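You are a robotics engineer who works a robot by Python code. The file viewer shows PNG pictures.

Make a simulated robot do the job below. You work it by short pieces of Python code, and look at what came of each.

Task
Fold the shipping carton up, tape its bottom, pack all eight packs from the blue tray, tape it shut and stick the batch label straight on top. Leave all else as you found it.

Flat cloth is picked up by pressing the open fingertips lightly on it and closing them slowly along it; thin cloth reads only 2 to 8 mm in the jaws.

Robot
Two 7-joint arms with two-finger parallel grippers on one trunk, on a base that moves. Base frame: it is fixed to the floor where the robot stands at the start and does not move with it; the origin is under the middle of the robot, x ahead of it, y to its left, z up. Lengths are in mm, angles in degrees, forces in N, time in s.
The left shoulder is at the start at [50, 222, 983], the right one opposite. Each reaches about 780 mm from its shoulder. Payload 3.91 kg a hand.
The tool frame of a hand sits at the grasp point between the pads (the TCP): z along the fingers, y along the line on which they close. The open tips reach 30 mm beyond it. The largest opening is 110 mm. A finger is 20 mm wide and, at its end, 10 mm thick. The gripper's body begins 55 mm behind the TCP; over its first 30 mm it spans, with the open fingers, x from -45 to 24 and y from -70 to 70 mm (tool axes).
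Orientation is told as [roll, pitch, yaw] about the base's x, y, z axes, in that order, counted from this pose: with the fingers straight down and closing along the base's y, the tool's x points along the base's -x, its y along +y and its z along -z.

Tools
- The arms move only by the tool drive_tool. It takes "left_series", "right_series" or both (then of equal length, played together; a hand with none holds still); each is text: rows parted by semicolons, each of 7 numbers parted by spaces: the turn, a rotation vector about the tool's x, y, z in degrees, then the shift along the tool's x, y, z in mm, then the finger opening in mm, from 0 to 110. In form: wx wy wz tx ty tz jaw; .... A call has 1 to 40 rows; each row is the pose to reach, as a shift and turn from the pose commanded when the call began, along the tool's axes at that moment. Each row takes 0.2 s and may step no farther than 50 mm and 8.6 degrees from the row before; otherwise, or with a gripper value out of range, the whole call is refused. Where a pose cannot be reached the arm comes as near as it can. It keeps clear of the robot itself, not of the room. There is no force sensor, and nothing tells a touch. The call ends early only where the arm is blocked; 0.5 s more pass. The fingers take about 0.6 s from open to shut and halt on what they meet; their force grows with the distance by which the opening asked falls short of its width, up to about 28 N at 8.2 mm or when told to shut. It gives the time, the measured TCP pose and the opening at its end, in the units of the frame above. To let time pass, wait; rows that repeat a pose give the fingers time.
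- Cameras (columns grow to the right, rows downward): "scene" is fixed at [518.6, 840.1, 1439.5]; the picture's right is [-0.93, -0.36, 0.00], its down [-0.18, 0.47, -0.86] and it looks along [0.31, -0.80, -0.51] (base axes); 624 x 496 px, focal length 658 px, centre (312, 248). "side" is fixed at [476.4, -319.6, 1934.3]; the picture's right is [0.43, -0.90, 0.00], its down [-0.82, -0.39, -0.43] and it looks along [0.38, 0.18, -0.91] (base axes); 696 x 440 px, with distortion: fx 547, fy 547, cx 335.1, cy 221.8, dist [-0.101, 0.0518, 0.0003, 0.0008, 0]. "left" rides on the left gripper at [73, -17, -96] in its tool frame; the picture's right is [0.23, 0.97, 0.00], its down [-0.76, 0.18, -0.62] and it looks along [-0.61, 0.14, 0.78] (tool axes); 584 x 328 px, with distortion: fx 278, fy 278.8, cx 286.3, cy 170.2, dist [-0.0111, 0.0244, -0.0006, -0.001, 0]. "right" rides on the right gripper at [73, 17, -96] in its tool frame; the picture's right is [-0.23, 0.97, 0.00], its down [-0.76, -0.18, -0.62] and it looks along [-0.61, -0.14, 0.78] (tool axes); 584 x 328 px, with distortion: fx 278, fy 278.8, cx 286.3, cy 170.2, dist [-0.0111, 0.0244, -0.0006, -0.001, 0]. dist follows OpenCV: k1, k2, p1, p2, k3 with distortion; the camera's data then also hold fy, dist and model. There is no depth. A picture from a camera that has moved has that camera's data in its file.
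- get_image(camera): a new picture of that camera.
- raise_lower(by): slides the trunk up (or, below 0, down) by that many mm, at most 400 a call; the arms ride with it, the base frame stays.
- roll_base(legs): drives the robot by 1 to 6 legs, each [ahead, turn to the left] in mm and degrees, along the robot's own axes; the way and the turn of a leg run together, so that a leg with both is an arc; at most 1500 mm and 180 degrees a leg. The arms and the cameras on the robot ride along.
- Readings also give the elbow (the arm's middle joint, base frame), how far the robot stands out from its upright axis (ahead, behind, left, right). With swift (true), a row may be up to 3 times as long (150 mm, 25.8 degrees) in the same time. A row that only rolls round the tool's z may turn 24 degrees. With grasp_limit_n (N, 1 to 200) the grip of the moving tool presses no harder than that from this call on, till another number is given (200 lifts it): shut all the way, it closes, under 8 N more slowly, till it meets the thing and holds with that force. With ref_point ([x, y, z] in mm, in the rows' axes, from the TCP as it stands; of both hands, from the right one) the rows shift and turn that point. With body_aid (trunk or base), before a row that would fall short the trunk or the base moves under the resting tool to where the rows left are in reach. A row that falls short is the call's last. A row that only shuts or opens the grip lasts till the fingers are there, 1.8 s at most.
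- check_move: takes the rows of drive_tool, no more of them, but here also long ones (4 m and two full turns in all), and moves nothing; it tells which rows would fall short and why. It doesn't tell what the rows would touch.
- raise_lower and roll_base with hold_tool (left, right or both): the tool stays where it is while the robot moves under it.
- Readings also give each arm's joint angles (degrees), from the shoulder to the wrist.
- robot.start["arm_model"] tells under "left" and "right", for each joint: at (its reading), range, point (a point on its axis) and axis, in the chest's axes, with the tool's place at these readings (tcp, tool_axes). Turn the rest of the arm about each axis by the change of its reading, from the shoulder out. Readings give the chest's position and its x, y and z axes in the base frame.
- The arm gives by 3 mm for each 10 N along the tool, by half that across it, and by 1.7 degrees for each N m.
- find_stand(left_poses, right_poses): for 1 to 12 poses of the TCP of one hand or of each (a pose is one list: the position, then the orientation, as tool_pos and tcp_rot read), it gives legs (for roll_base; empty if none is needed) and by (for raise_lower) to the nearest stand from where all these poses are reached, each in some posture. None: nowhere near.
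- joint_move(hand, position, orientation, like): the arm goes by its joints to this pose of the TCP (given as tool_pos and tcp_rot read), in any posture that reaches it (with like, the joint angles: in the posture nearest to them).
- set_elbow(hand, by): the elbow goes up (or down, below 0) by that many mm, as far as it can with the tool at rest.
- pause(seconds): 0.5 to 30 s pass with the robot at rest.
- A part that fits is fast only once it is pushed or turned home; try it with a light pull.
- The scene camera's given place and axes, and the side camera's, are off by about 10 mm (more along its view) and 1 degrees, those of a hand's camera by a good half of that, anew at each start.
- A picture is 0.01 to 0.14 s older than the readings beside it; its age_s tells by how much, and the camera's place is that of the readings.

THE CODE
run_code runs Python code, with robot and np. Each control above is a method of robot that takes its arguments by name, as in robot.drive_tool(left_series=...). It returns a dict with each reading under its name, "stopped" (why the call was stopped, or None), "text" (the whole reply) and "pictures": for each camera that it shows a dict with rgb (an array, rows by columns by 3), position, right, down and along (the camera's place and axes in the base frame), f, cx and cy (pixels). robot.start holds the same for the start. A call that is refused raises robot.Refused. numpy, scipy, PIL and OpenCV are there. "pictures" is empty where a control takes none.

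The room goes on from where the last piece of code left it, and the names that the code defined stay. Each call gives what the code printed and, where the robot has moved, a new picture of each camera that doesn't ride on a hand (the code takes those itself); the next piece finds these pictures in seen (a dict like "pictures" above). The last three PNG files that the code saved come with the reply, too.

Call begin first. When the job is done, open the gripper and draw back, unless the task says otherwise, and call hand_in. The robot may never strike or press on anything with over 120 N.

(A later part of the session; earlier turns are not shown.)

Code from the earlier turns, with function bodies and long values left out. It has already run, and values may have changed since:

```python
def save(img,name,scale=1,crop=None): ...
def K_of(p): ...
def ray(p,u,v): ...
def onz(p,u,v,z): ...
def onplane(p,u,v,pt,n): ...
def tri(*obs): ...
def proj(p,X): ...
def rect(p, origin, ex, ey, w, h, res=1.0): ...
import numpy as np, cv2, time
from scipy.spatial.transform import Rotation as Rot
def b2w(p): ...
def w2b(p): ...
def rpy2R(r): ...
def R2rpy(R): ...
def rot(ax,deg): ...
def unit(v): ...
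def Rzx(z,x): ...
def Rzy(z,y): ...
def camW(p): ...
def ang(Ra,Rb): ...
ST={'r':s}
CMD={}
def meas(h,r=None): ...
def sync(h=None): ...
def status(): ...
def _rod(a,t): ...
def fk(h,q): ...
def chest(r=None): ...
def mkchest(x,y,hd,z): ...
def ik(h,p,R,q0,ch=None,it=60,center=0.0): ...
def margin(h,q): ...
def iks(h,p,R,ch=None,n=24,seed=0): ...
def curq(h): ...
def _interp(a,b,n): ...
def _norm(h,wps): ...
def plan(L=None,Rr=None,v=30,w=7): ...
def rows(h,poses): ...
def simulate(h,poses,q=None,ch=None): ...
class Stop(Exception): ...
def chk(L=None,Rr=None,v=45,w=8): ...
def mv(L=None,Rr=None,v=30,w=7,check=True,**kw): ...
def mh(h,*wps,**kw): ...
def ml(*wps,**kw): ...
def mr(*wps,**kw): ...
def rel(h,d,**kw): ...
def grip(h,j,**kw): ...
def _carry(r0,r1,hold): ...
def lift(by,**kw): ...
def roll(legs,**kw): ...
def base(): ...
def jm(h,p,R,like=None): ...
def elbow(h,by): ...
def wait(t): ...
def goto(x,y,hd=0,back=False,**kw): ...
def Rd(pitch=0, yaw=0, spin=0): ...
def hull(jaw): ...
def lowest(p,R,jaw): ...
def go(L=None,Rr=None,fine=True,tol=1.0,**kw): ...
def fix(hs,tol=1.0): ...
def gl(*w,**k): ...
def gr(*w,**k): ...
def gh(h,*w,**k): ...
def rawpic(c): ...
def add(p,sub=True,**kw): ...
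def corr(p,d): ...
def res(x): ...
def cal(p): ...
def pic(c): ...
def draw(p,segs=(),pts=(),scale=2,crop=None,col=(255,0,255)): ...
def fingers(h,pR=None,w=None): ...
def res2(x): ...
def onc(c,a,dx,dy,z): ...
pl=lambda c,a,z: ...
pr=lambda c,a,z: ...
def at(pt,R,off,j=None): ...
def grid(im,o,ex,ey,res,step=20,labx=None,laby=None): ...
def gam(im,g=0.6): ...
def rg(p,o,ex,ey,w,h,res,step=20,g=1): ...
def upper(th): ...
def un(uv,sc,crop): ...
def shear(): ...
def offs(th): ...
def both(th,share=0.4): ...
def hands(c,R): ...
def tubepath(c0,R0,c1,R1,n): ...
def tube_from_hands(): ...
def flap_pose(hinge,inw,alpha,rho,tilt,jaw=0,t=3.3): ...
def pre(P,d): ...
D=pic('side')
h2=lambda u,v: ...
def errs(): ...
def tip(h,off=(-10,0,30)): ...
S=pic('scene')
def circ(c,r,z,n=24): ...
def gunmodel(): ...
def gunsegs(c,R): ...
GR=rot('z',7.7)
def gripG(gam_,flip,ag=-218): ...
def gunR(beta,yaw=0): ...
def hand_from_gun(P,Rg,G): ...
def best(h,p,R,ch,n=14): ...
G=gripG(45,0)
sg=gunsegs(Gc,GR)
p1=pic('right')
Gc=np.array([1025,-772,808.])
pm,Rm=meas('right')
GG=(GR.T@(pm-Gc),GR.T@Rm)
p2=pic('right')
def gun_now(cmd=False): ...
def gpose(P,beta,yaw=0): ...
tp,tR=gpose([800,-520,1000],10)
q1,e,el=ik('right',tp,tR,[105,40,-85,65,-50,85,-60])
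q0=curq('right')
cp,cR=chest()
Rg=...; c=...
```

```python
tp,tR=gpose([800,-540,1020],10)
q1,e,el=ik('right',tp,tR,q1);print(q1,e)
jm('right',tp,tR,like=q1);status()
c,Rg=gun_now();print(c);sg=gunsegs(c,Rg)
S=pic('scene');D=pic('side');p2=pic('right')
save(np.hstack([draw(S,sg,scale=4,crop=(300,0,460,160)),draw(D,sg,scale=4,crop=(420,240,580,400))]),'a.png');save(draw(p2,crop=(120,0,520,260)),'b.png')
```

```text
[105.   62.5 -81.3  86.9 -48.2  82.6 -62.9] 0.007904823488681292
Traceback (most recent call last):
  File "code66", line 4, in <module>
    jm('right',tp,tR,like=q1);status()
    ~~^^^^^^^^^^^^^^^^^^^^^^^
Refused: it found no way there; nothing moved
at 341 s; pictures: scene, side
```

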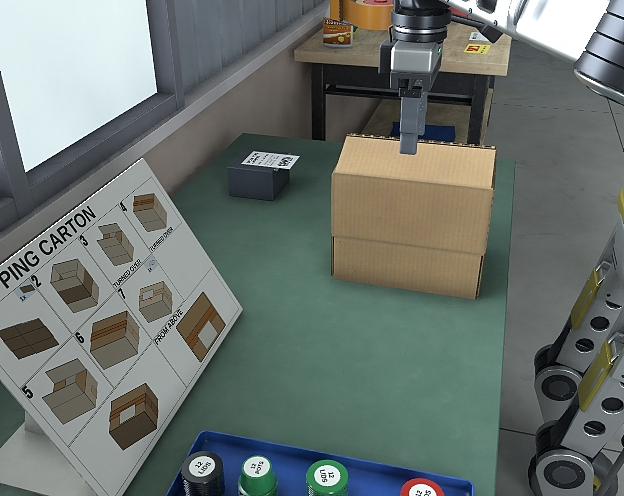

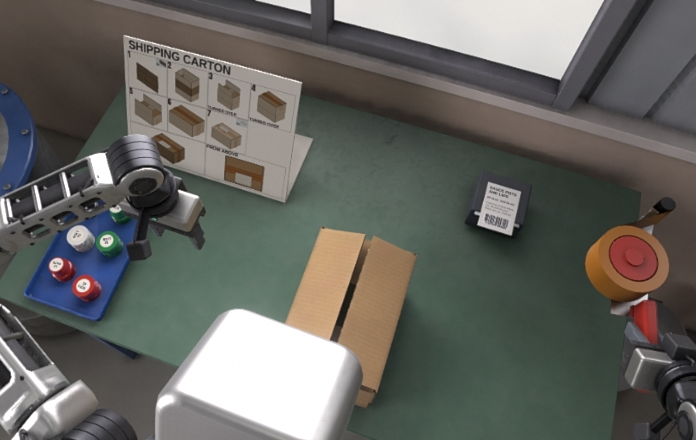

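```python
def jq(h,q):
    cp,cR=chest();x_,R_,P,A=fk(h,q);jm(h,cp+cR@x_,cR@R_,like=q)
q0=curq('right')
jq('right',q0+(q1-q0)*0.6);status()
jm('right',tp,tR,like=q1);status()
c,Rg=gun_now();print(c);sg=gunsegs(c,Rg)
S=pic('scene');D=pic('side');p2=pic('right')
save(np.hstack([draw(S,sg,scale=4,crop=(300,0,460,160)),draw(D,sg,scale=4,crop=(420,240,580,400))]),'a.png');save(draw(p2,crop=(120,0,520,260)),'b.png')
```

```text
Traceback (most recent call last):
  File "code67", line 5, in <module>
    jq('right',q0+(q1-q0)*0.6);status()
    ~~^^^^^^^^^^^^^^^^^^^^^^^^
  File "code67", line 3, in jq
    cp,cR=chest();x_,R_,P,A=fk(h,q);jm(h,cp+cR@x_,cR@R_,like=q)
                                    ~~^^^^^^^^^^^^^^^^^^^^^^^^^
Refused: it found no way there; nothing moved
at 341 s; pictures: scene, side
```

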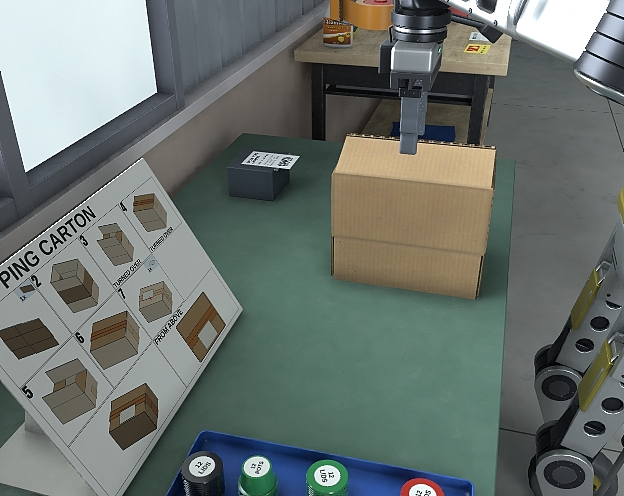

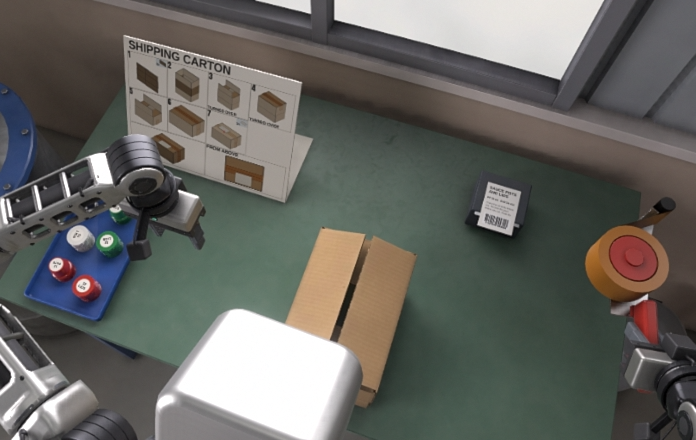

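```python
def qpath(h,qa,qb,n):
    cp,cR=chest();out=[]
    for k in range(1,n+1):
        x_,R_,P,A=fk(h,qa+(qb-qa)*k/n);out.append((cp+cR@x_,cR@R_))
    return out
q0=curq('right');qm=np.array([95,80,-100,100,30,25,-20.])
W1=qpath('right',q0,qm,12);W2=qpath('right',qm,q1,12)
for p,R in W1[1::2]+W2[1::2]:
    Rg=R@GG[1].T;print(p,p-Rg@GG[0])
print(chk(None,W1+W2))
```

```text
[ 804.5 -745.3 1178.1] [1024.3 -724.1 1221.3]
[ 838.8 -739.7 1199.6] [1040.3 -684.3 1283.1]
[ 862.4 -721.3 1219.2] [1032.9 -622.2 1327.6]
[ 874.1 -690.9 1232.2] [1002.1 -545.6 1346.9]
[ 872.9 -651.7 1234.7] [ 948.9 -466.4 1337.2]
[ 858.5 -609.3 1224.4] [ 875.8 -397.8 1299.5]
[ 842.1 -574.  1255.5] [ 809.6 -351.8 1270.4]
[ 821.8 -545.  1269.8] [ 760.7 -335.8 1213.4]
[ 803.6 -526.2 1270.2] [ 737.1 -351.3 1145.1]
[ 791.5 -520.1 1262. ] [ 739.9 -395.1 1082. ]
[ 787.3 -526.8 1251.5] [ 764.  -460.7 1037.6]
[ 790.  -545.2 1244.8] [ 800. -540. 1020.]
every row is in reach
at 341 s; pictures: scene, side
```

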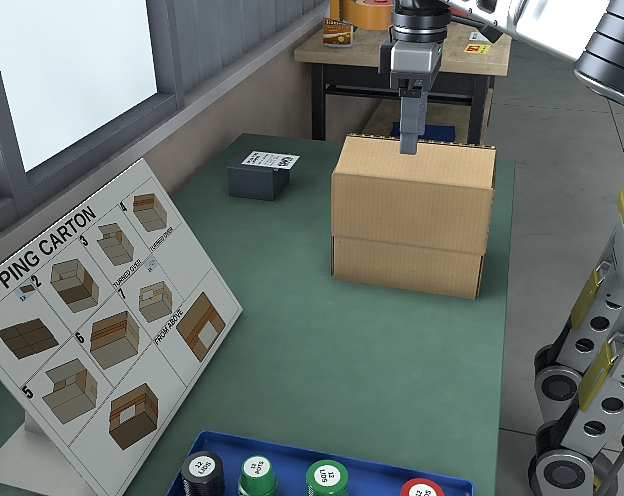

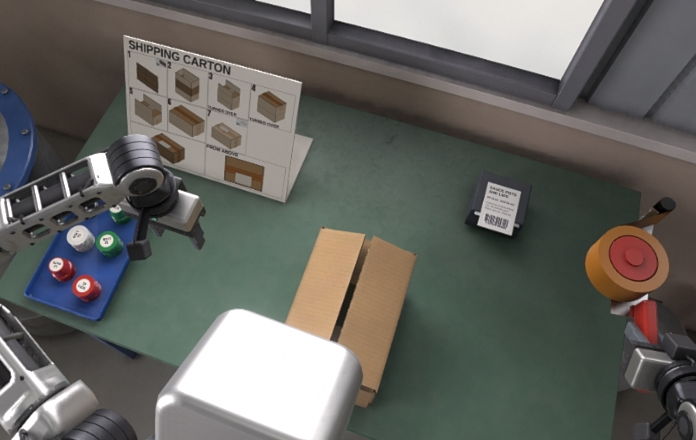

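```python
sync('right')
for i in (0,4,8):
    mr(*W1[i:i+4],w=5);print(curq('right'),q0+(qm-q0)*(i+4)/12,ST['r']['right_width'])
```

```text
[103.2  90.8 -94.4 108.6  68.3 -32.2   0.1] [103.6  91.  -94.9 108.8  67.8 -32.3   0.5] 21.7
[ 96.3  85.2 -94.6 104.8  39.9  -4.1  -1. ] [ 99.3  85.5 -97.4 104.4  48.9  -3.6  -9.8] 21.7
[ 81.1  79.8 -85.5  99.9  26.8  24.4 -18.8] [  95.   80. -100.  100.   30.   25.  -20.] 21.7
at 347 s; pictures: scene, side
```

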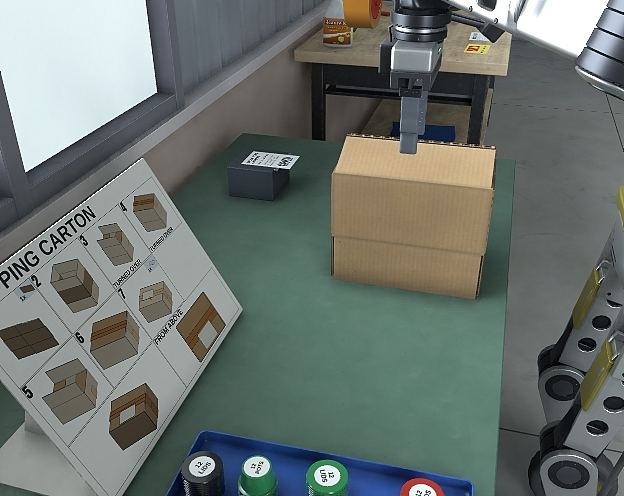

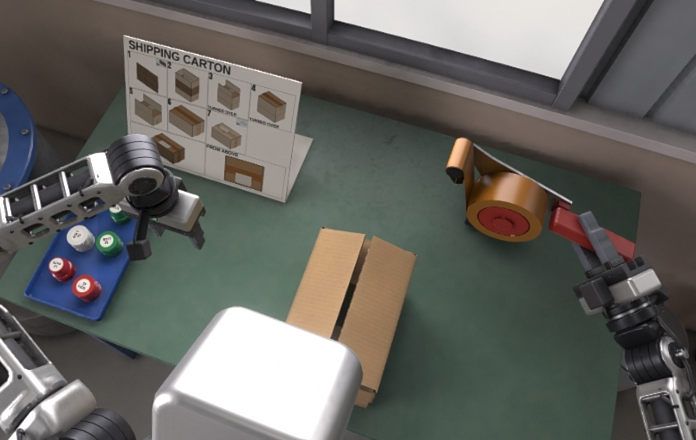

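```python
mr(*W2,w=5);fix('right');status()
gr(gpose([900,-330,1080],0),w=5)
gl(([760,-60,1120],Rd(0,0,0),60),([850,-130,1100],Rzx([0.15,-0.85,-0.5],[0,0.5,-0.85]),110),fine=False)
c,Rg=gun_now();print(c);sg=gunsegs(c,Rg)
S=pic('scene');D=pic('side');p1=pic('left');status()
save(np.hstack([draw(S,sg,scale=5,crop=(260,0,400,160)),draw(D,sg,scale=5,crop=(340,140,500,300))]),'a.png');save(draw(p1,sg),'b.png')
```

```text
left p [ 702.   -19.3 1158.7] z [-0.0, -0.0, -1.0] x [-1.0, 0.0, 0.0] w 60.0 err [-0.  -0.2  0.5] 0.1 q [124.4, 63.6, -107.6, 112.4, 109.1, -96.9, 47.4] elb [ 500.5  178.9 1308.2]
right p [ 790.9 -546.8 1243.1] z [0.12, 0.71, -0.7] x [-0.12, 0.71, 0.7] w 21.7 err [ 0.9 -1.6 -1.7] 0.1 q [106.0, 62.9, -83.9, 87.4, -47.5, 81.4, -63.9] elb [ 518.1 -778.9 1273.4]
t 356.1 base [ 320.1 -300. ] -0.2 chest z 1230.3 stopped None
Traceback (most recent call last):
  File "code70", line 3, in <module>
    gr(gpose([900,-330,1080],0),w=5)
    ~~^^^^^^^^^^^^^^^^^^^^^^^^^^^^^^
Stop: CHECK: right hand would fall short: row 6 (row 6: the arm is stretched; short by 15.0 mm and 1.0 degrees; no clear posture reaches the last pose from here; it does with the base 100.0 mm ahead and 0.0 to the left; it does with the tool turned by [23.0, -13.0, -15.0] degrees about the base axes; with body_aid the robot looks for a place from which the rows are in reach)
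at 356 s; pictures: scene, side
```

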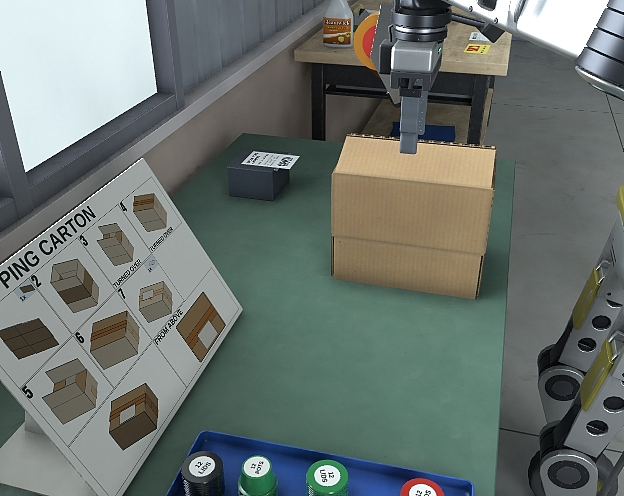

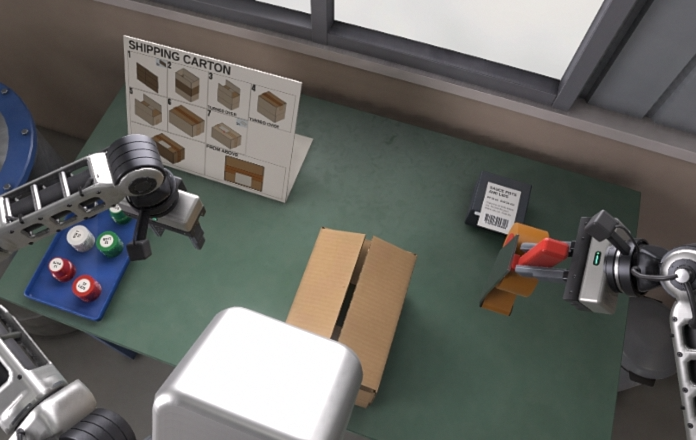

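```python
gr(gpose([885,-470,1000],7),gpose([885,-440,960],7),gpose([885,-300,960],7),w=5,v=20)
gl(([760,-60,1120],Rd(0,0,0),60),([880,-130,1060],Rzx([0.25,-0.7,-0.65],[0,0.65,-0.7]),110),fine=False)
c,Rg=gun_now();print(c);sg=gunsegs(c,Rg)
S=pic('scene');D=pic('side');p1=pic('left');status()
save(np.hstack([draw(S,sg,scale=5,crop=(270,30,410,190)),draw(D,sg,scale=5,crop=(320,140,480,300))]),'a.png');save(draw(p1,sg),'b.png')
```

```text
[ 884.4 -298.7  960.6]
left p [ 879.8 -129.8 1061.2] z [0.26, -0.71, -0.66] x [-0.0, 0.68, -0.73] w 110.1 err [-0.2  0.2  1.2] 0.2 q [82.5, 49.9, -87.3, 80.7, 123.7, -51.3, -67.5] elb [ 573.3  139.5 1204.3]
right p [ 887.5 -304.9 1185.6] z [0.08, 0.71, -0.7] x [-0.08, 0.7, 0.7] w 21.7 err [0.7 0.3 0.6] 0.4 q [100.7, 22.4, -91.5, 64.7, -50.6, 62.6, -56.2] elb [ 648.9 -620.1 1284. ]
t 364.8 base [ 320.1 -300. ] -0.2 chest z 1230.9 stopped None
at 365 s; pictures: scene, side, a.png, b.png
```

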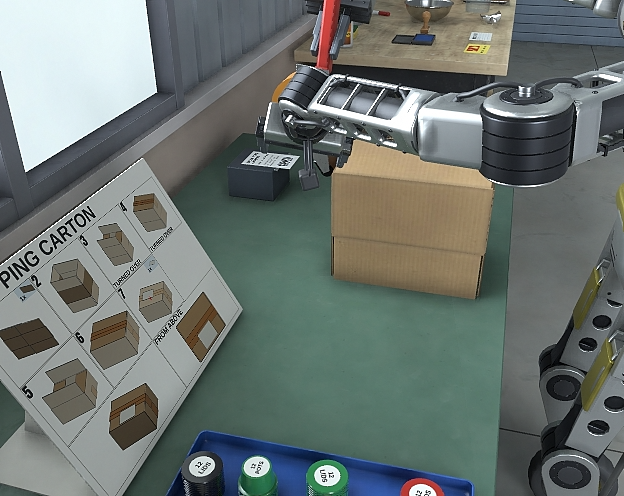

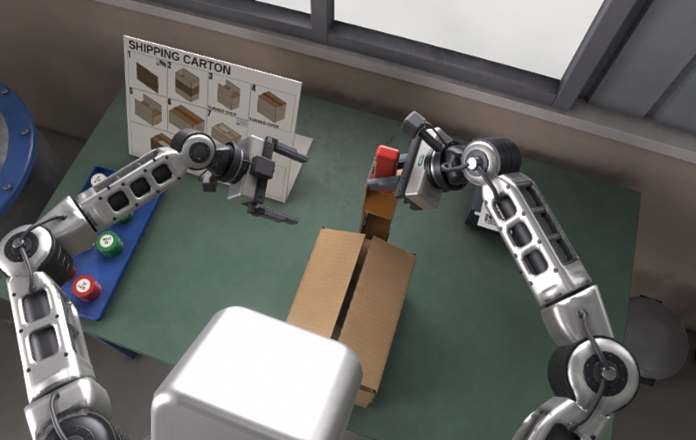

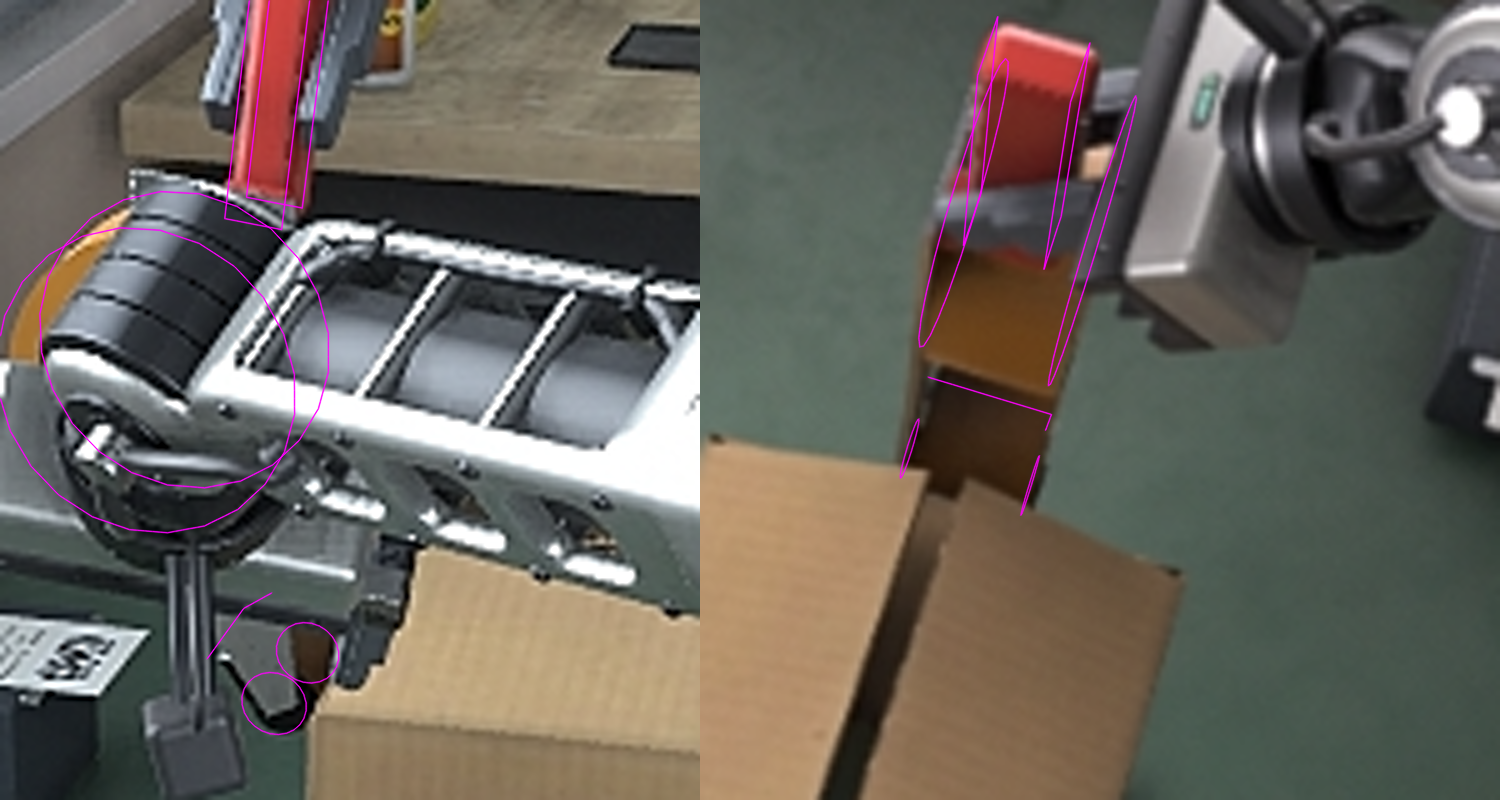

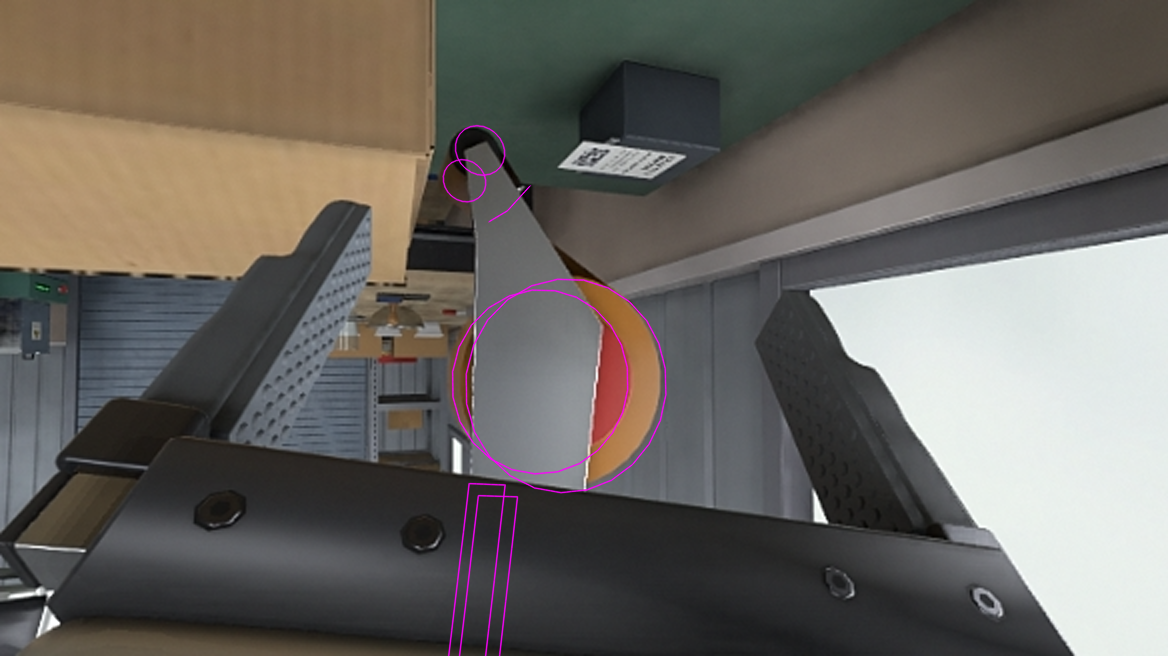

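```python
a=rg(p1,[930,-274,1030],[-1,0,0],[0,0,-1],110,110,0.18,step=10,g=0.6)
b=rg(p1,[930,-205,1030],[-1,0,0],[0,0,-1],110,110,0.18,step=10,g=0.6)
save(np.hstack([a,b]),'a.png')
save(np.hstack([rg(D,[940,-250,962],[0,-1,0],[-1,0,0],100,120,0.18,step=10,g=0.6),rg(D,[900,-190,994],[0,-1,0],[-1,0,0],215,120,0.18,step=10)]),'b.png')
pr2=pic('right');save(draw(pr2,sg),'c.png')
```

```text
at 365 s; pictures: a.png, b.png, c.png
```

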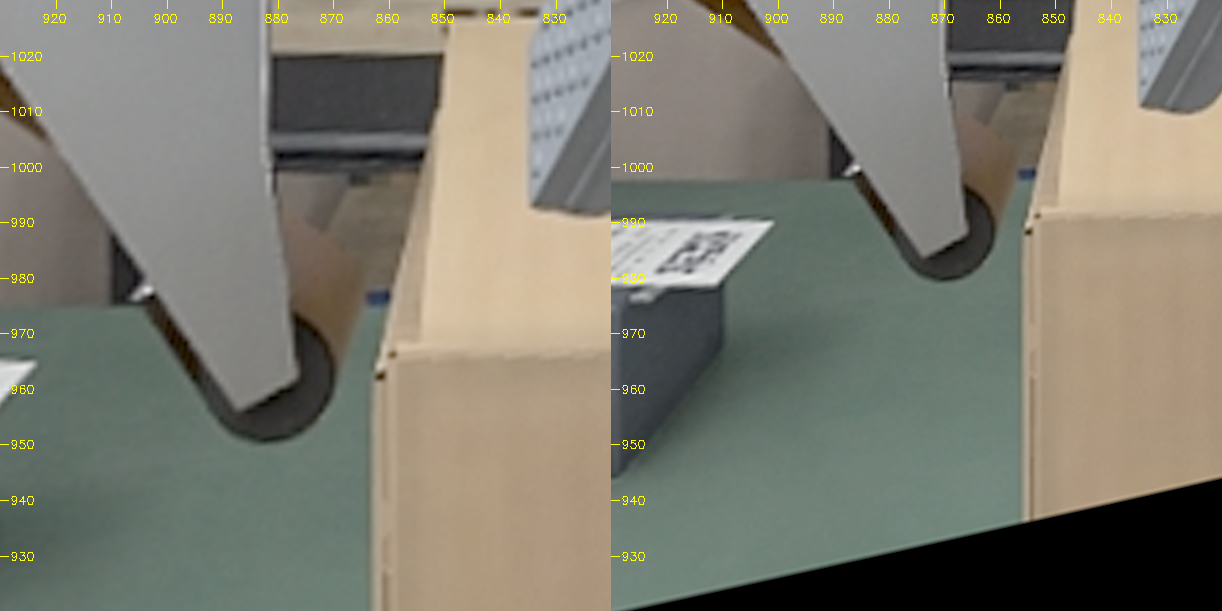

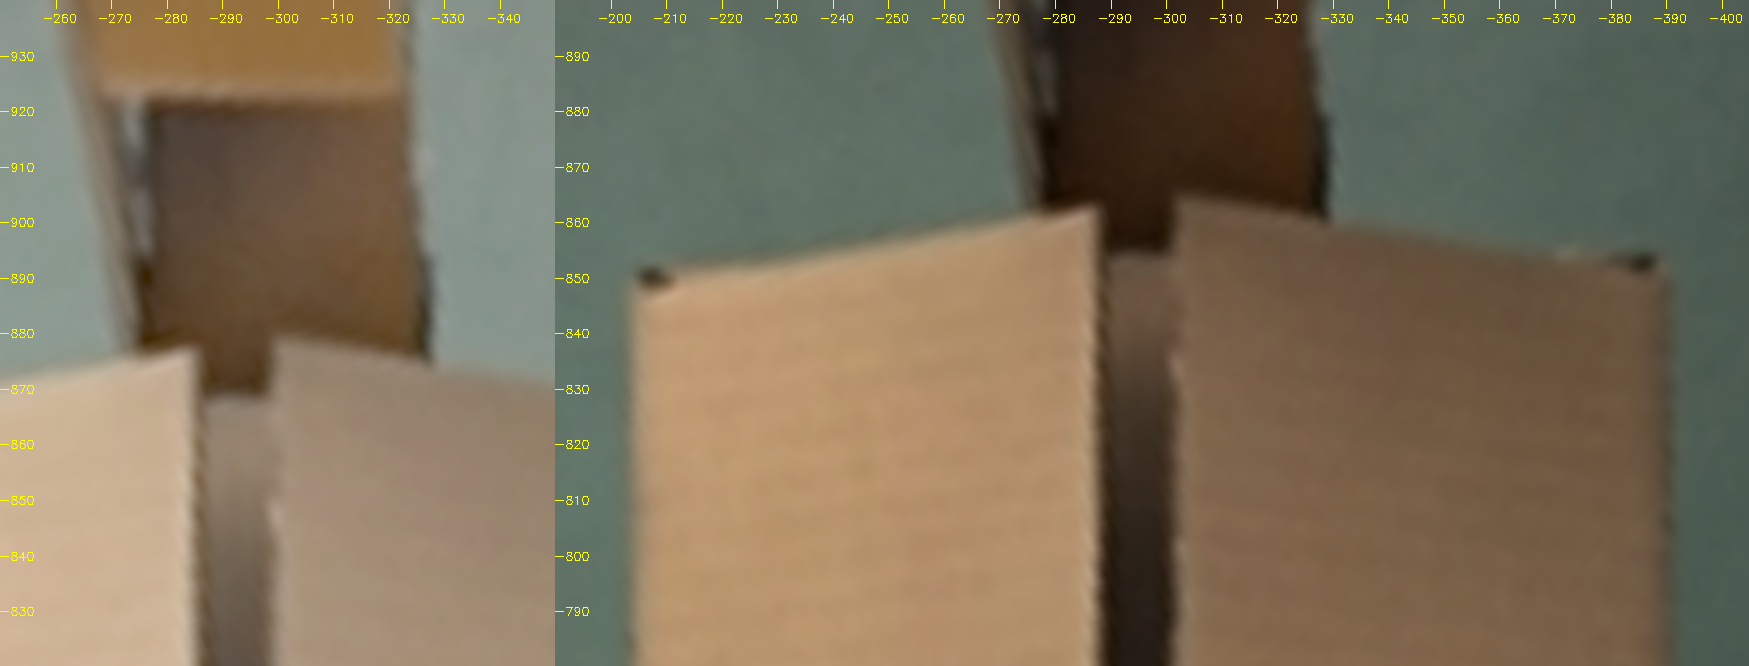

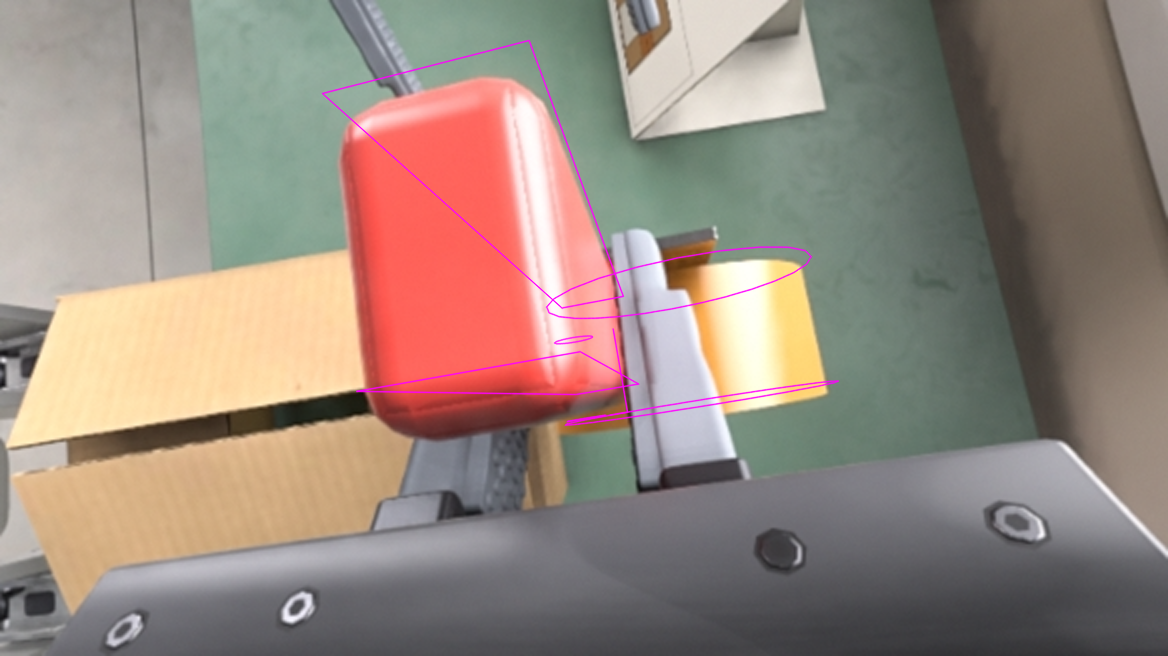

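```python
c,Rg=gun_now();pm,Rm=meas('right');GG=(Rg.T@(pm-(c+[-2.3,-3,1])),GG[1]);print(GG[0],gun_now()[0])
gr(gpose([880,-297.3,941],7),v=10)
RH=Rd(15,0,0);offH=[10,0,30]
gl(([800,-120,1120],Rd(10,0,30),50),at([715,-297.8,1070],RH,offH,50),at([715,-297.8,1030],RH,offH,50))
for z in (1010,999,995,992,990):
    ml(at([715,-297.8,z],RH,offH),v=6,check=False);print(z,tip('left',offH))
    if tip('left',offH)[2]-z>4: break
S=pic('scene');D=pic('side');p1=pic('left');status()
save(np.hstack([draw(S,scale=4,crop=(290,80,520,300)),draw(D,scale=4,crop=(270,160,450,380))]),'a.png');save(p1,'b.png',2)
```

```text
[-221.8   31.4    2.2] [ 882.1 -301.7  961.6]
1010 [ 716.3 -297.  1010.6]
999 [ 715.2 -296.  1001.8]
995 [ 715.3 -295.5  999.3]
left p [ 717.2 -295.6 1030.9] z [0.26, 0.0, -0.97] x [-0.97, 0.0, -0.26] w 49.7 err [0.3 2.2 4.3] 0.1 q [110.0, 13.2, -113.0, 109.7, 87.2, -67.9, 96.2] elb [ 648.8  -31.6 1321. ]
right p [ 883.6 -300.4 1165. ] z [0.09, 0.71, -0.7] x [-0.09, 0.71, 0.7] w 21.7 err [-0.5 -0.9 -0. ] 0.2 q [98.9, 22.7, -91.6, 67.0, -52.7, 60.4, -55.5] elb [ 647.8 -622.7 1272. ]
t 373.1 base [ 320.1 -300. ] -0.2 chest z 1227.3 stopped None
at 373 s; pictures: scene, side, a.png, b.png
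```

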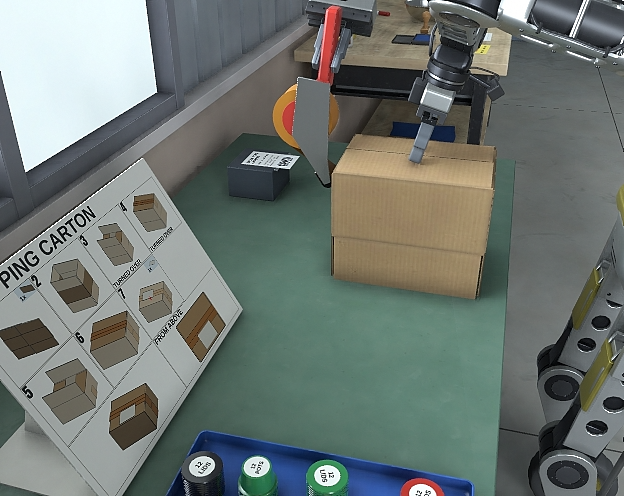

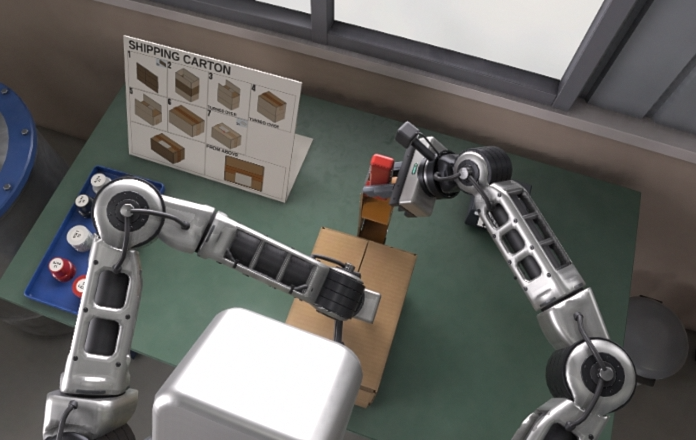

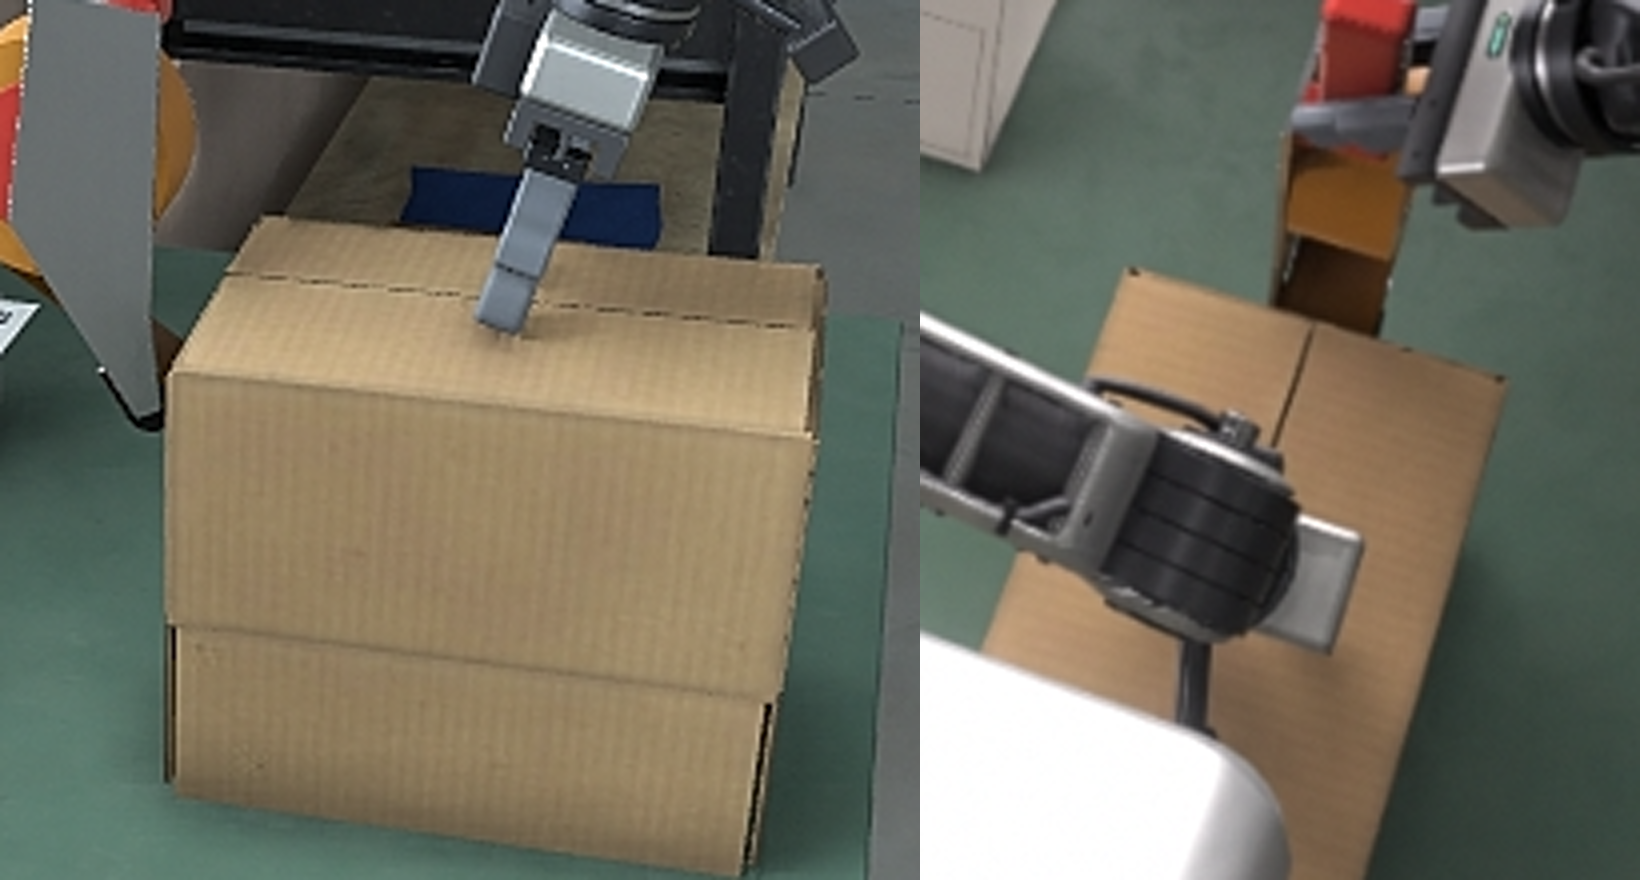

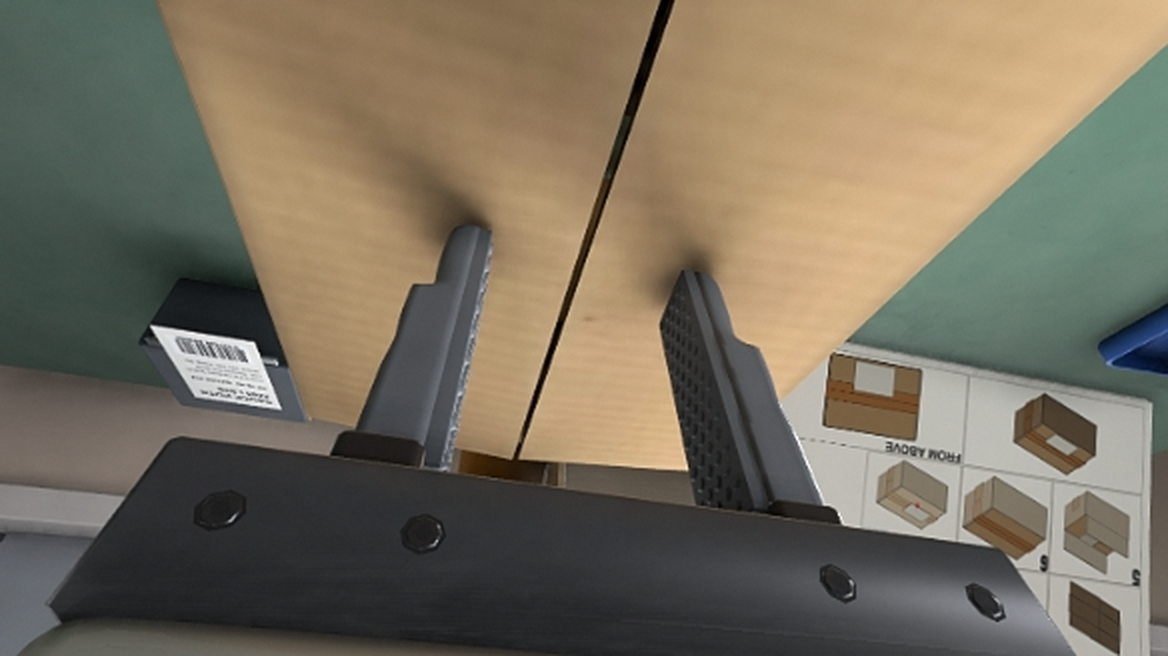

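```python
for z in (992,990,988):
    ml(at([715,-297.8,z],RH,offH),v=6,check=False);print(z,tip('left',offH))
def gerr():
    c,Rg=gun_now();c0,R0=gun_now(True)
    return c,c-c0,np.degrees(Rot.from_matrix(Rg@R0.T).as_rotvec()),ST['r']['right_width']
def gm(*wps,v=6,w=2,check=False,quiet=False):
    mr(*[gpose(*w_) for w_ in wps],v=v,w=w,check=check)
    if not quiet: print(np.round(wps[-1][0],1),wps[-1][1],*gerr())
def nose(name,sc=(290,110,400,220),dc=(330,190,430,290)):
    S=pic('scene');D=pic('side');p1=pic('left')
    a=draw(S,scale=5,crop=sc);b=draw(D,scale=5,crop=dc);c_=draw(p1,scale=2,crop=(100,100,400,260))
    H=max(a.shape[0],b.shape[0]);pad=lambda x:np.vstack([x,np.zeros((H-x.shape[0],x.shape[1],3),np.uint8)])
    save(np.hstack([pad(a),pad(b),pad(c_)]),name);return S,D,p1
for x_ in (872,868,865,862,860):
    gm(([x_,-297.3,941],7))
nose('a.png');status()
```

```text
992 [ 715.7 -296.1  996.8]
990 [ 715.6 -295.9  993.9]
988 [ 715.5 -296.4  993.8]
[ 872.  -297.3  941. ] 7 [ 871.3 -298.4  941.2] [-0.7 -1.1  0.2] [-0.1 -0.2  0. ] 21.7
[ 868.  -297.3  941. ] 7 [ 869.7 -298.3  942. ] [ 1.7 -1.   1. ] [-0.  -0.5 -0. ] 21.7
[ 865.  -297.3  941. ] 7 [ 868.7 -299.8  941.5] [ 3.7 -2.5  0.5] [-0.2 -1.1  0.2] 21.7
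[ 862.  -297.3  941. ] 7 [ 869.3 -298.6  941.2] [ 7.3 -1.3  0.2] [-0.2 -1.6  0. ] 21.7
[ 860.  -297.3  941. ] 7 [ 871.4 -299.3  940.8] [11.4 -2.  -0.2] [-0. -2.  0.] 21.7
left p [ 717.3 -296.3 1025.4] z [0.26, -0.0, -0.96] x [-0.96, -0.0, -0.26] w 49.6 err [0.4 1.5 5.8] 0.3 q [109.4, 13.0, -113.4, 109.9, 86.0, -67.5, 96.9] elb [ 648.8  -32.2 1321.4]
right p [ 867.5 -301.4 1164.8] z [0.11, 0.71, -0.7] x [-0.11, 0.71, 0.7] w 21.7 err [ 3.4 -1.9 -0.2] 2.0 q [99.8, 26.2, -92.3, 74.9, -54.9, 56.6, -52.3] elb [ 638.9 -637.3 1274. ]
t 377.7 base [ 320.1 -300. ] -0.2 chest z 1228.6 stopped None
at 378 s; pictures: scene, side, a.png
```

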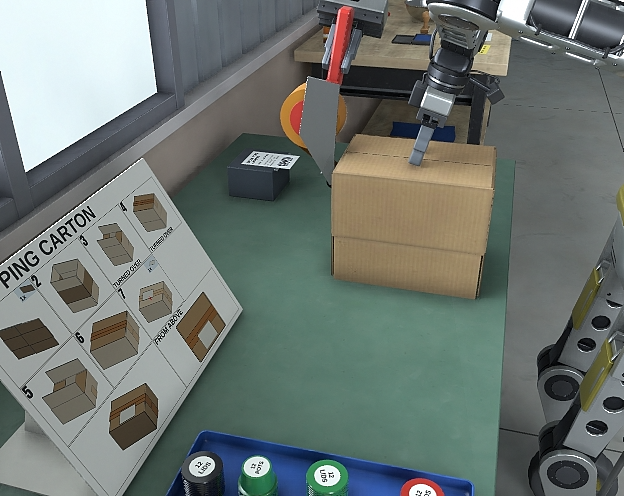

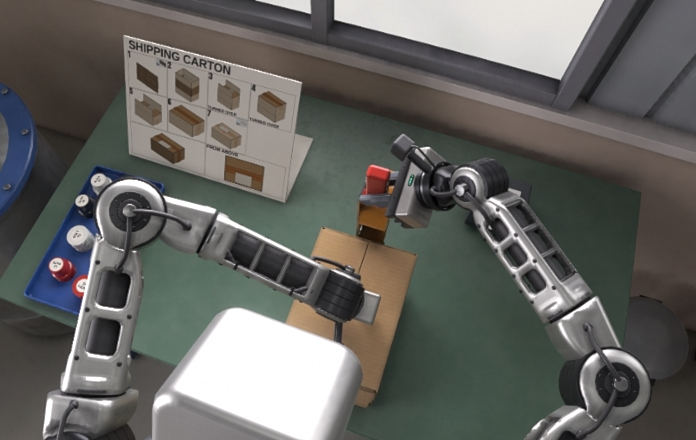

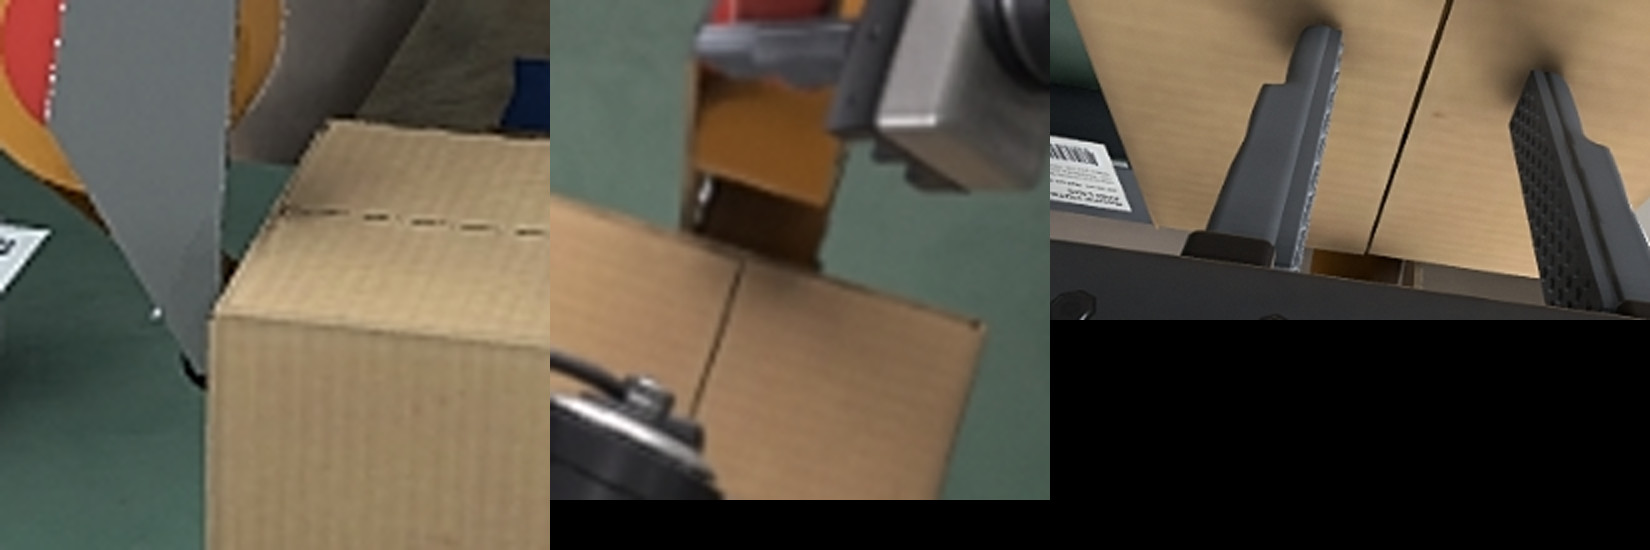

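```python
for z in (953,965,977,988):
    gm(([861,-297,z],7),v=4)
nose('a.png');print(errs())
```

```text
[ 861 -297  953] 7 [ 870.6 -298.1  954.4] [ 9.6 -1.1  1.4] [-0.2 -1.6  0.1] 21.7
[ 861 -297  965] 7 [ 868.5 -297.8  964.6] [ 7.5 -0.8 -0.4] [-0.2 -1.5  0.1] 21.7
[ 861 -297  977] 7 [ 869.1 -297.5  977.9] [ 8.1 -0.5  0.9] [ 0.  -1.7  0.2] 21.7
[ 861 -297  988] 7 [ 870.2 -297.9  987.8] [ 9.2 -0.9 -0.2] [-0.1 -1.9  0.1] 21.7
{'left': array([0.3, 1.5, 5.8]), 'right': array([ 1.7, -0.3, -0.2])}
at 382 s; pictures: scene, side, a.png
```

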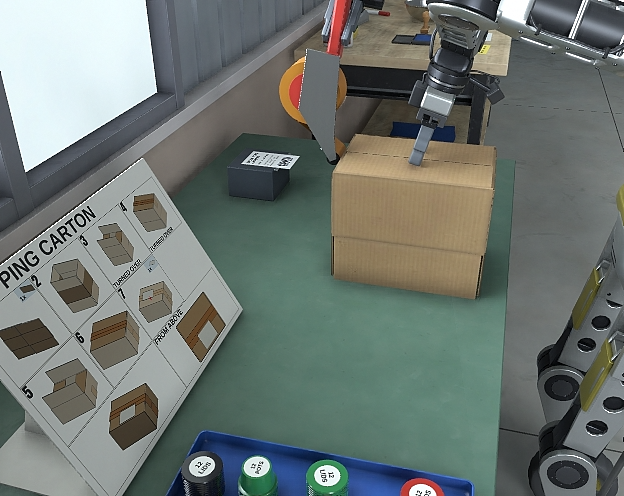

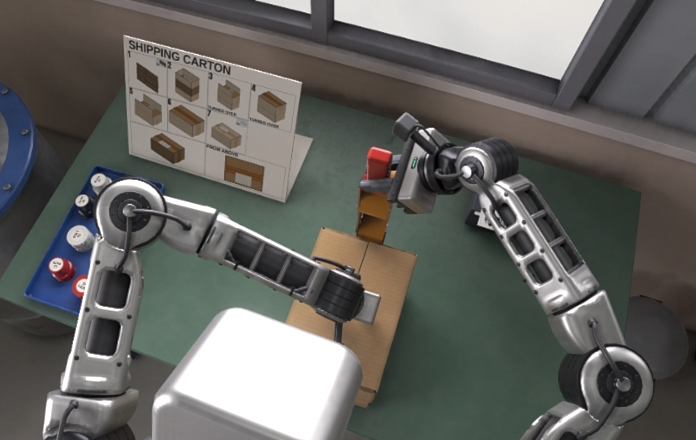

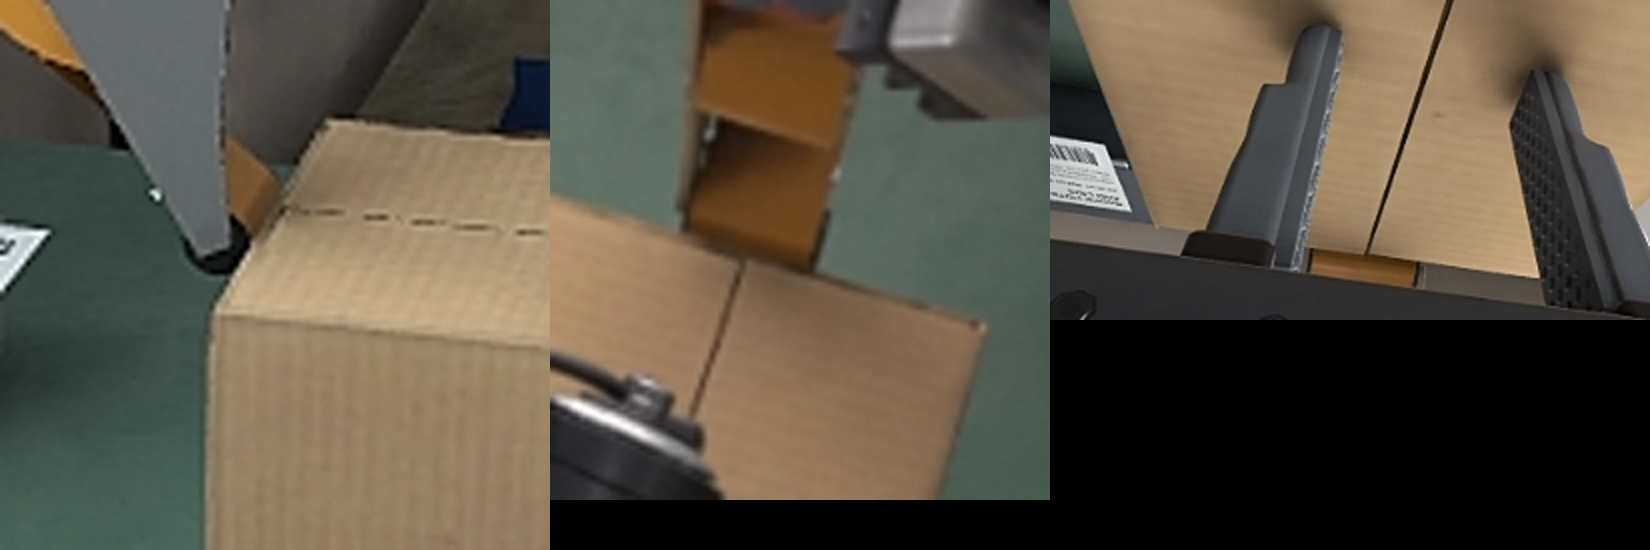

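```python
for x_,z in ((860,994),(857,999),(853,1002),(847,1004),(838,1004),(825,1004)):
    gm(([x_,-297,z],7),v=3)
nose('a.png');print(errs())
```

```text
[ 860 -297  994] 7 [ 865.7 -296.9  995.6] [5.7 0.1 1.6] [-0.  -1.1  0.1] 21.7
[ 857 -297  999] 7 [ 862.  -297.4  998.7] [ 5.  -0.4 -0.3] [-0.3 -0.9  0.2] 21.7
[ 853 -297 1002] 7 [ 857.2 -297.6 1004.3] [ 4.2 -0.6  2.3] [-0.1 -0.9  0. ] 21.7
[ 847 -297 1004] 7 [ 847.4 -298.1 1004.6] [ 0.4 -1.1  0.6] [-0.1 -0.2  0.1] 21.7
[ 838 -297 1004] 7 [ 840.3 -297.9 1005.6] [ 2.3 -0.9  1.6] [-0.1 -0.2  0.1] 21.7
[ 825 -297 1004] 7 [ 828.4 -297.9 1005.6] [ 3.4 -0.9  1.6] [ 0.  -0.3  0.1] 21.7
{'left': array([0.3, 1.5, 5.8]), 'right': array([ 2.3, -1. ,  1.6])}
at 388 s; pictures: scene, side, a.png
```

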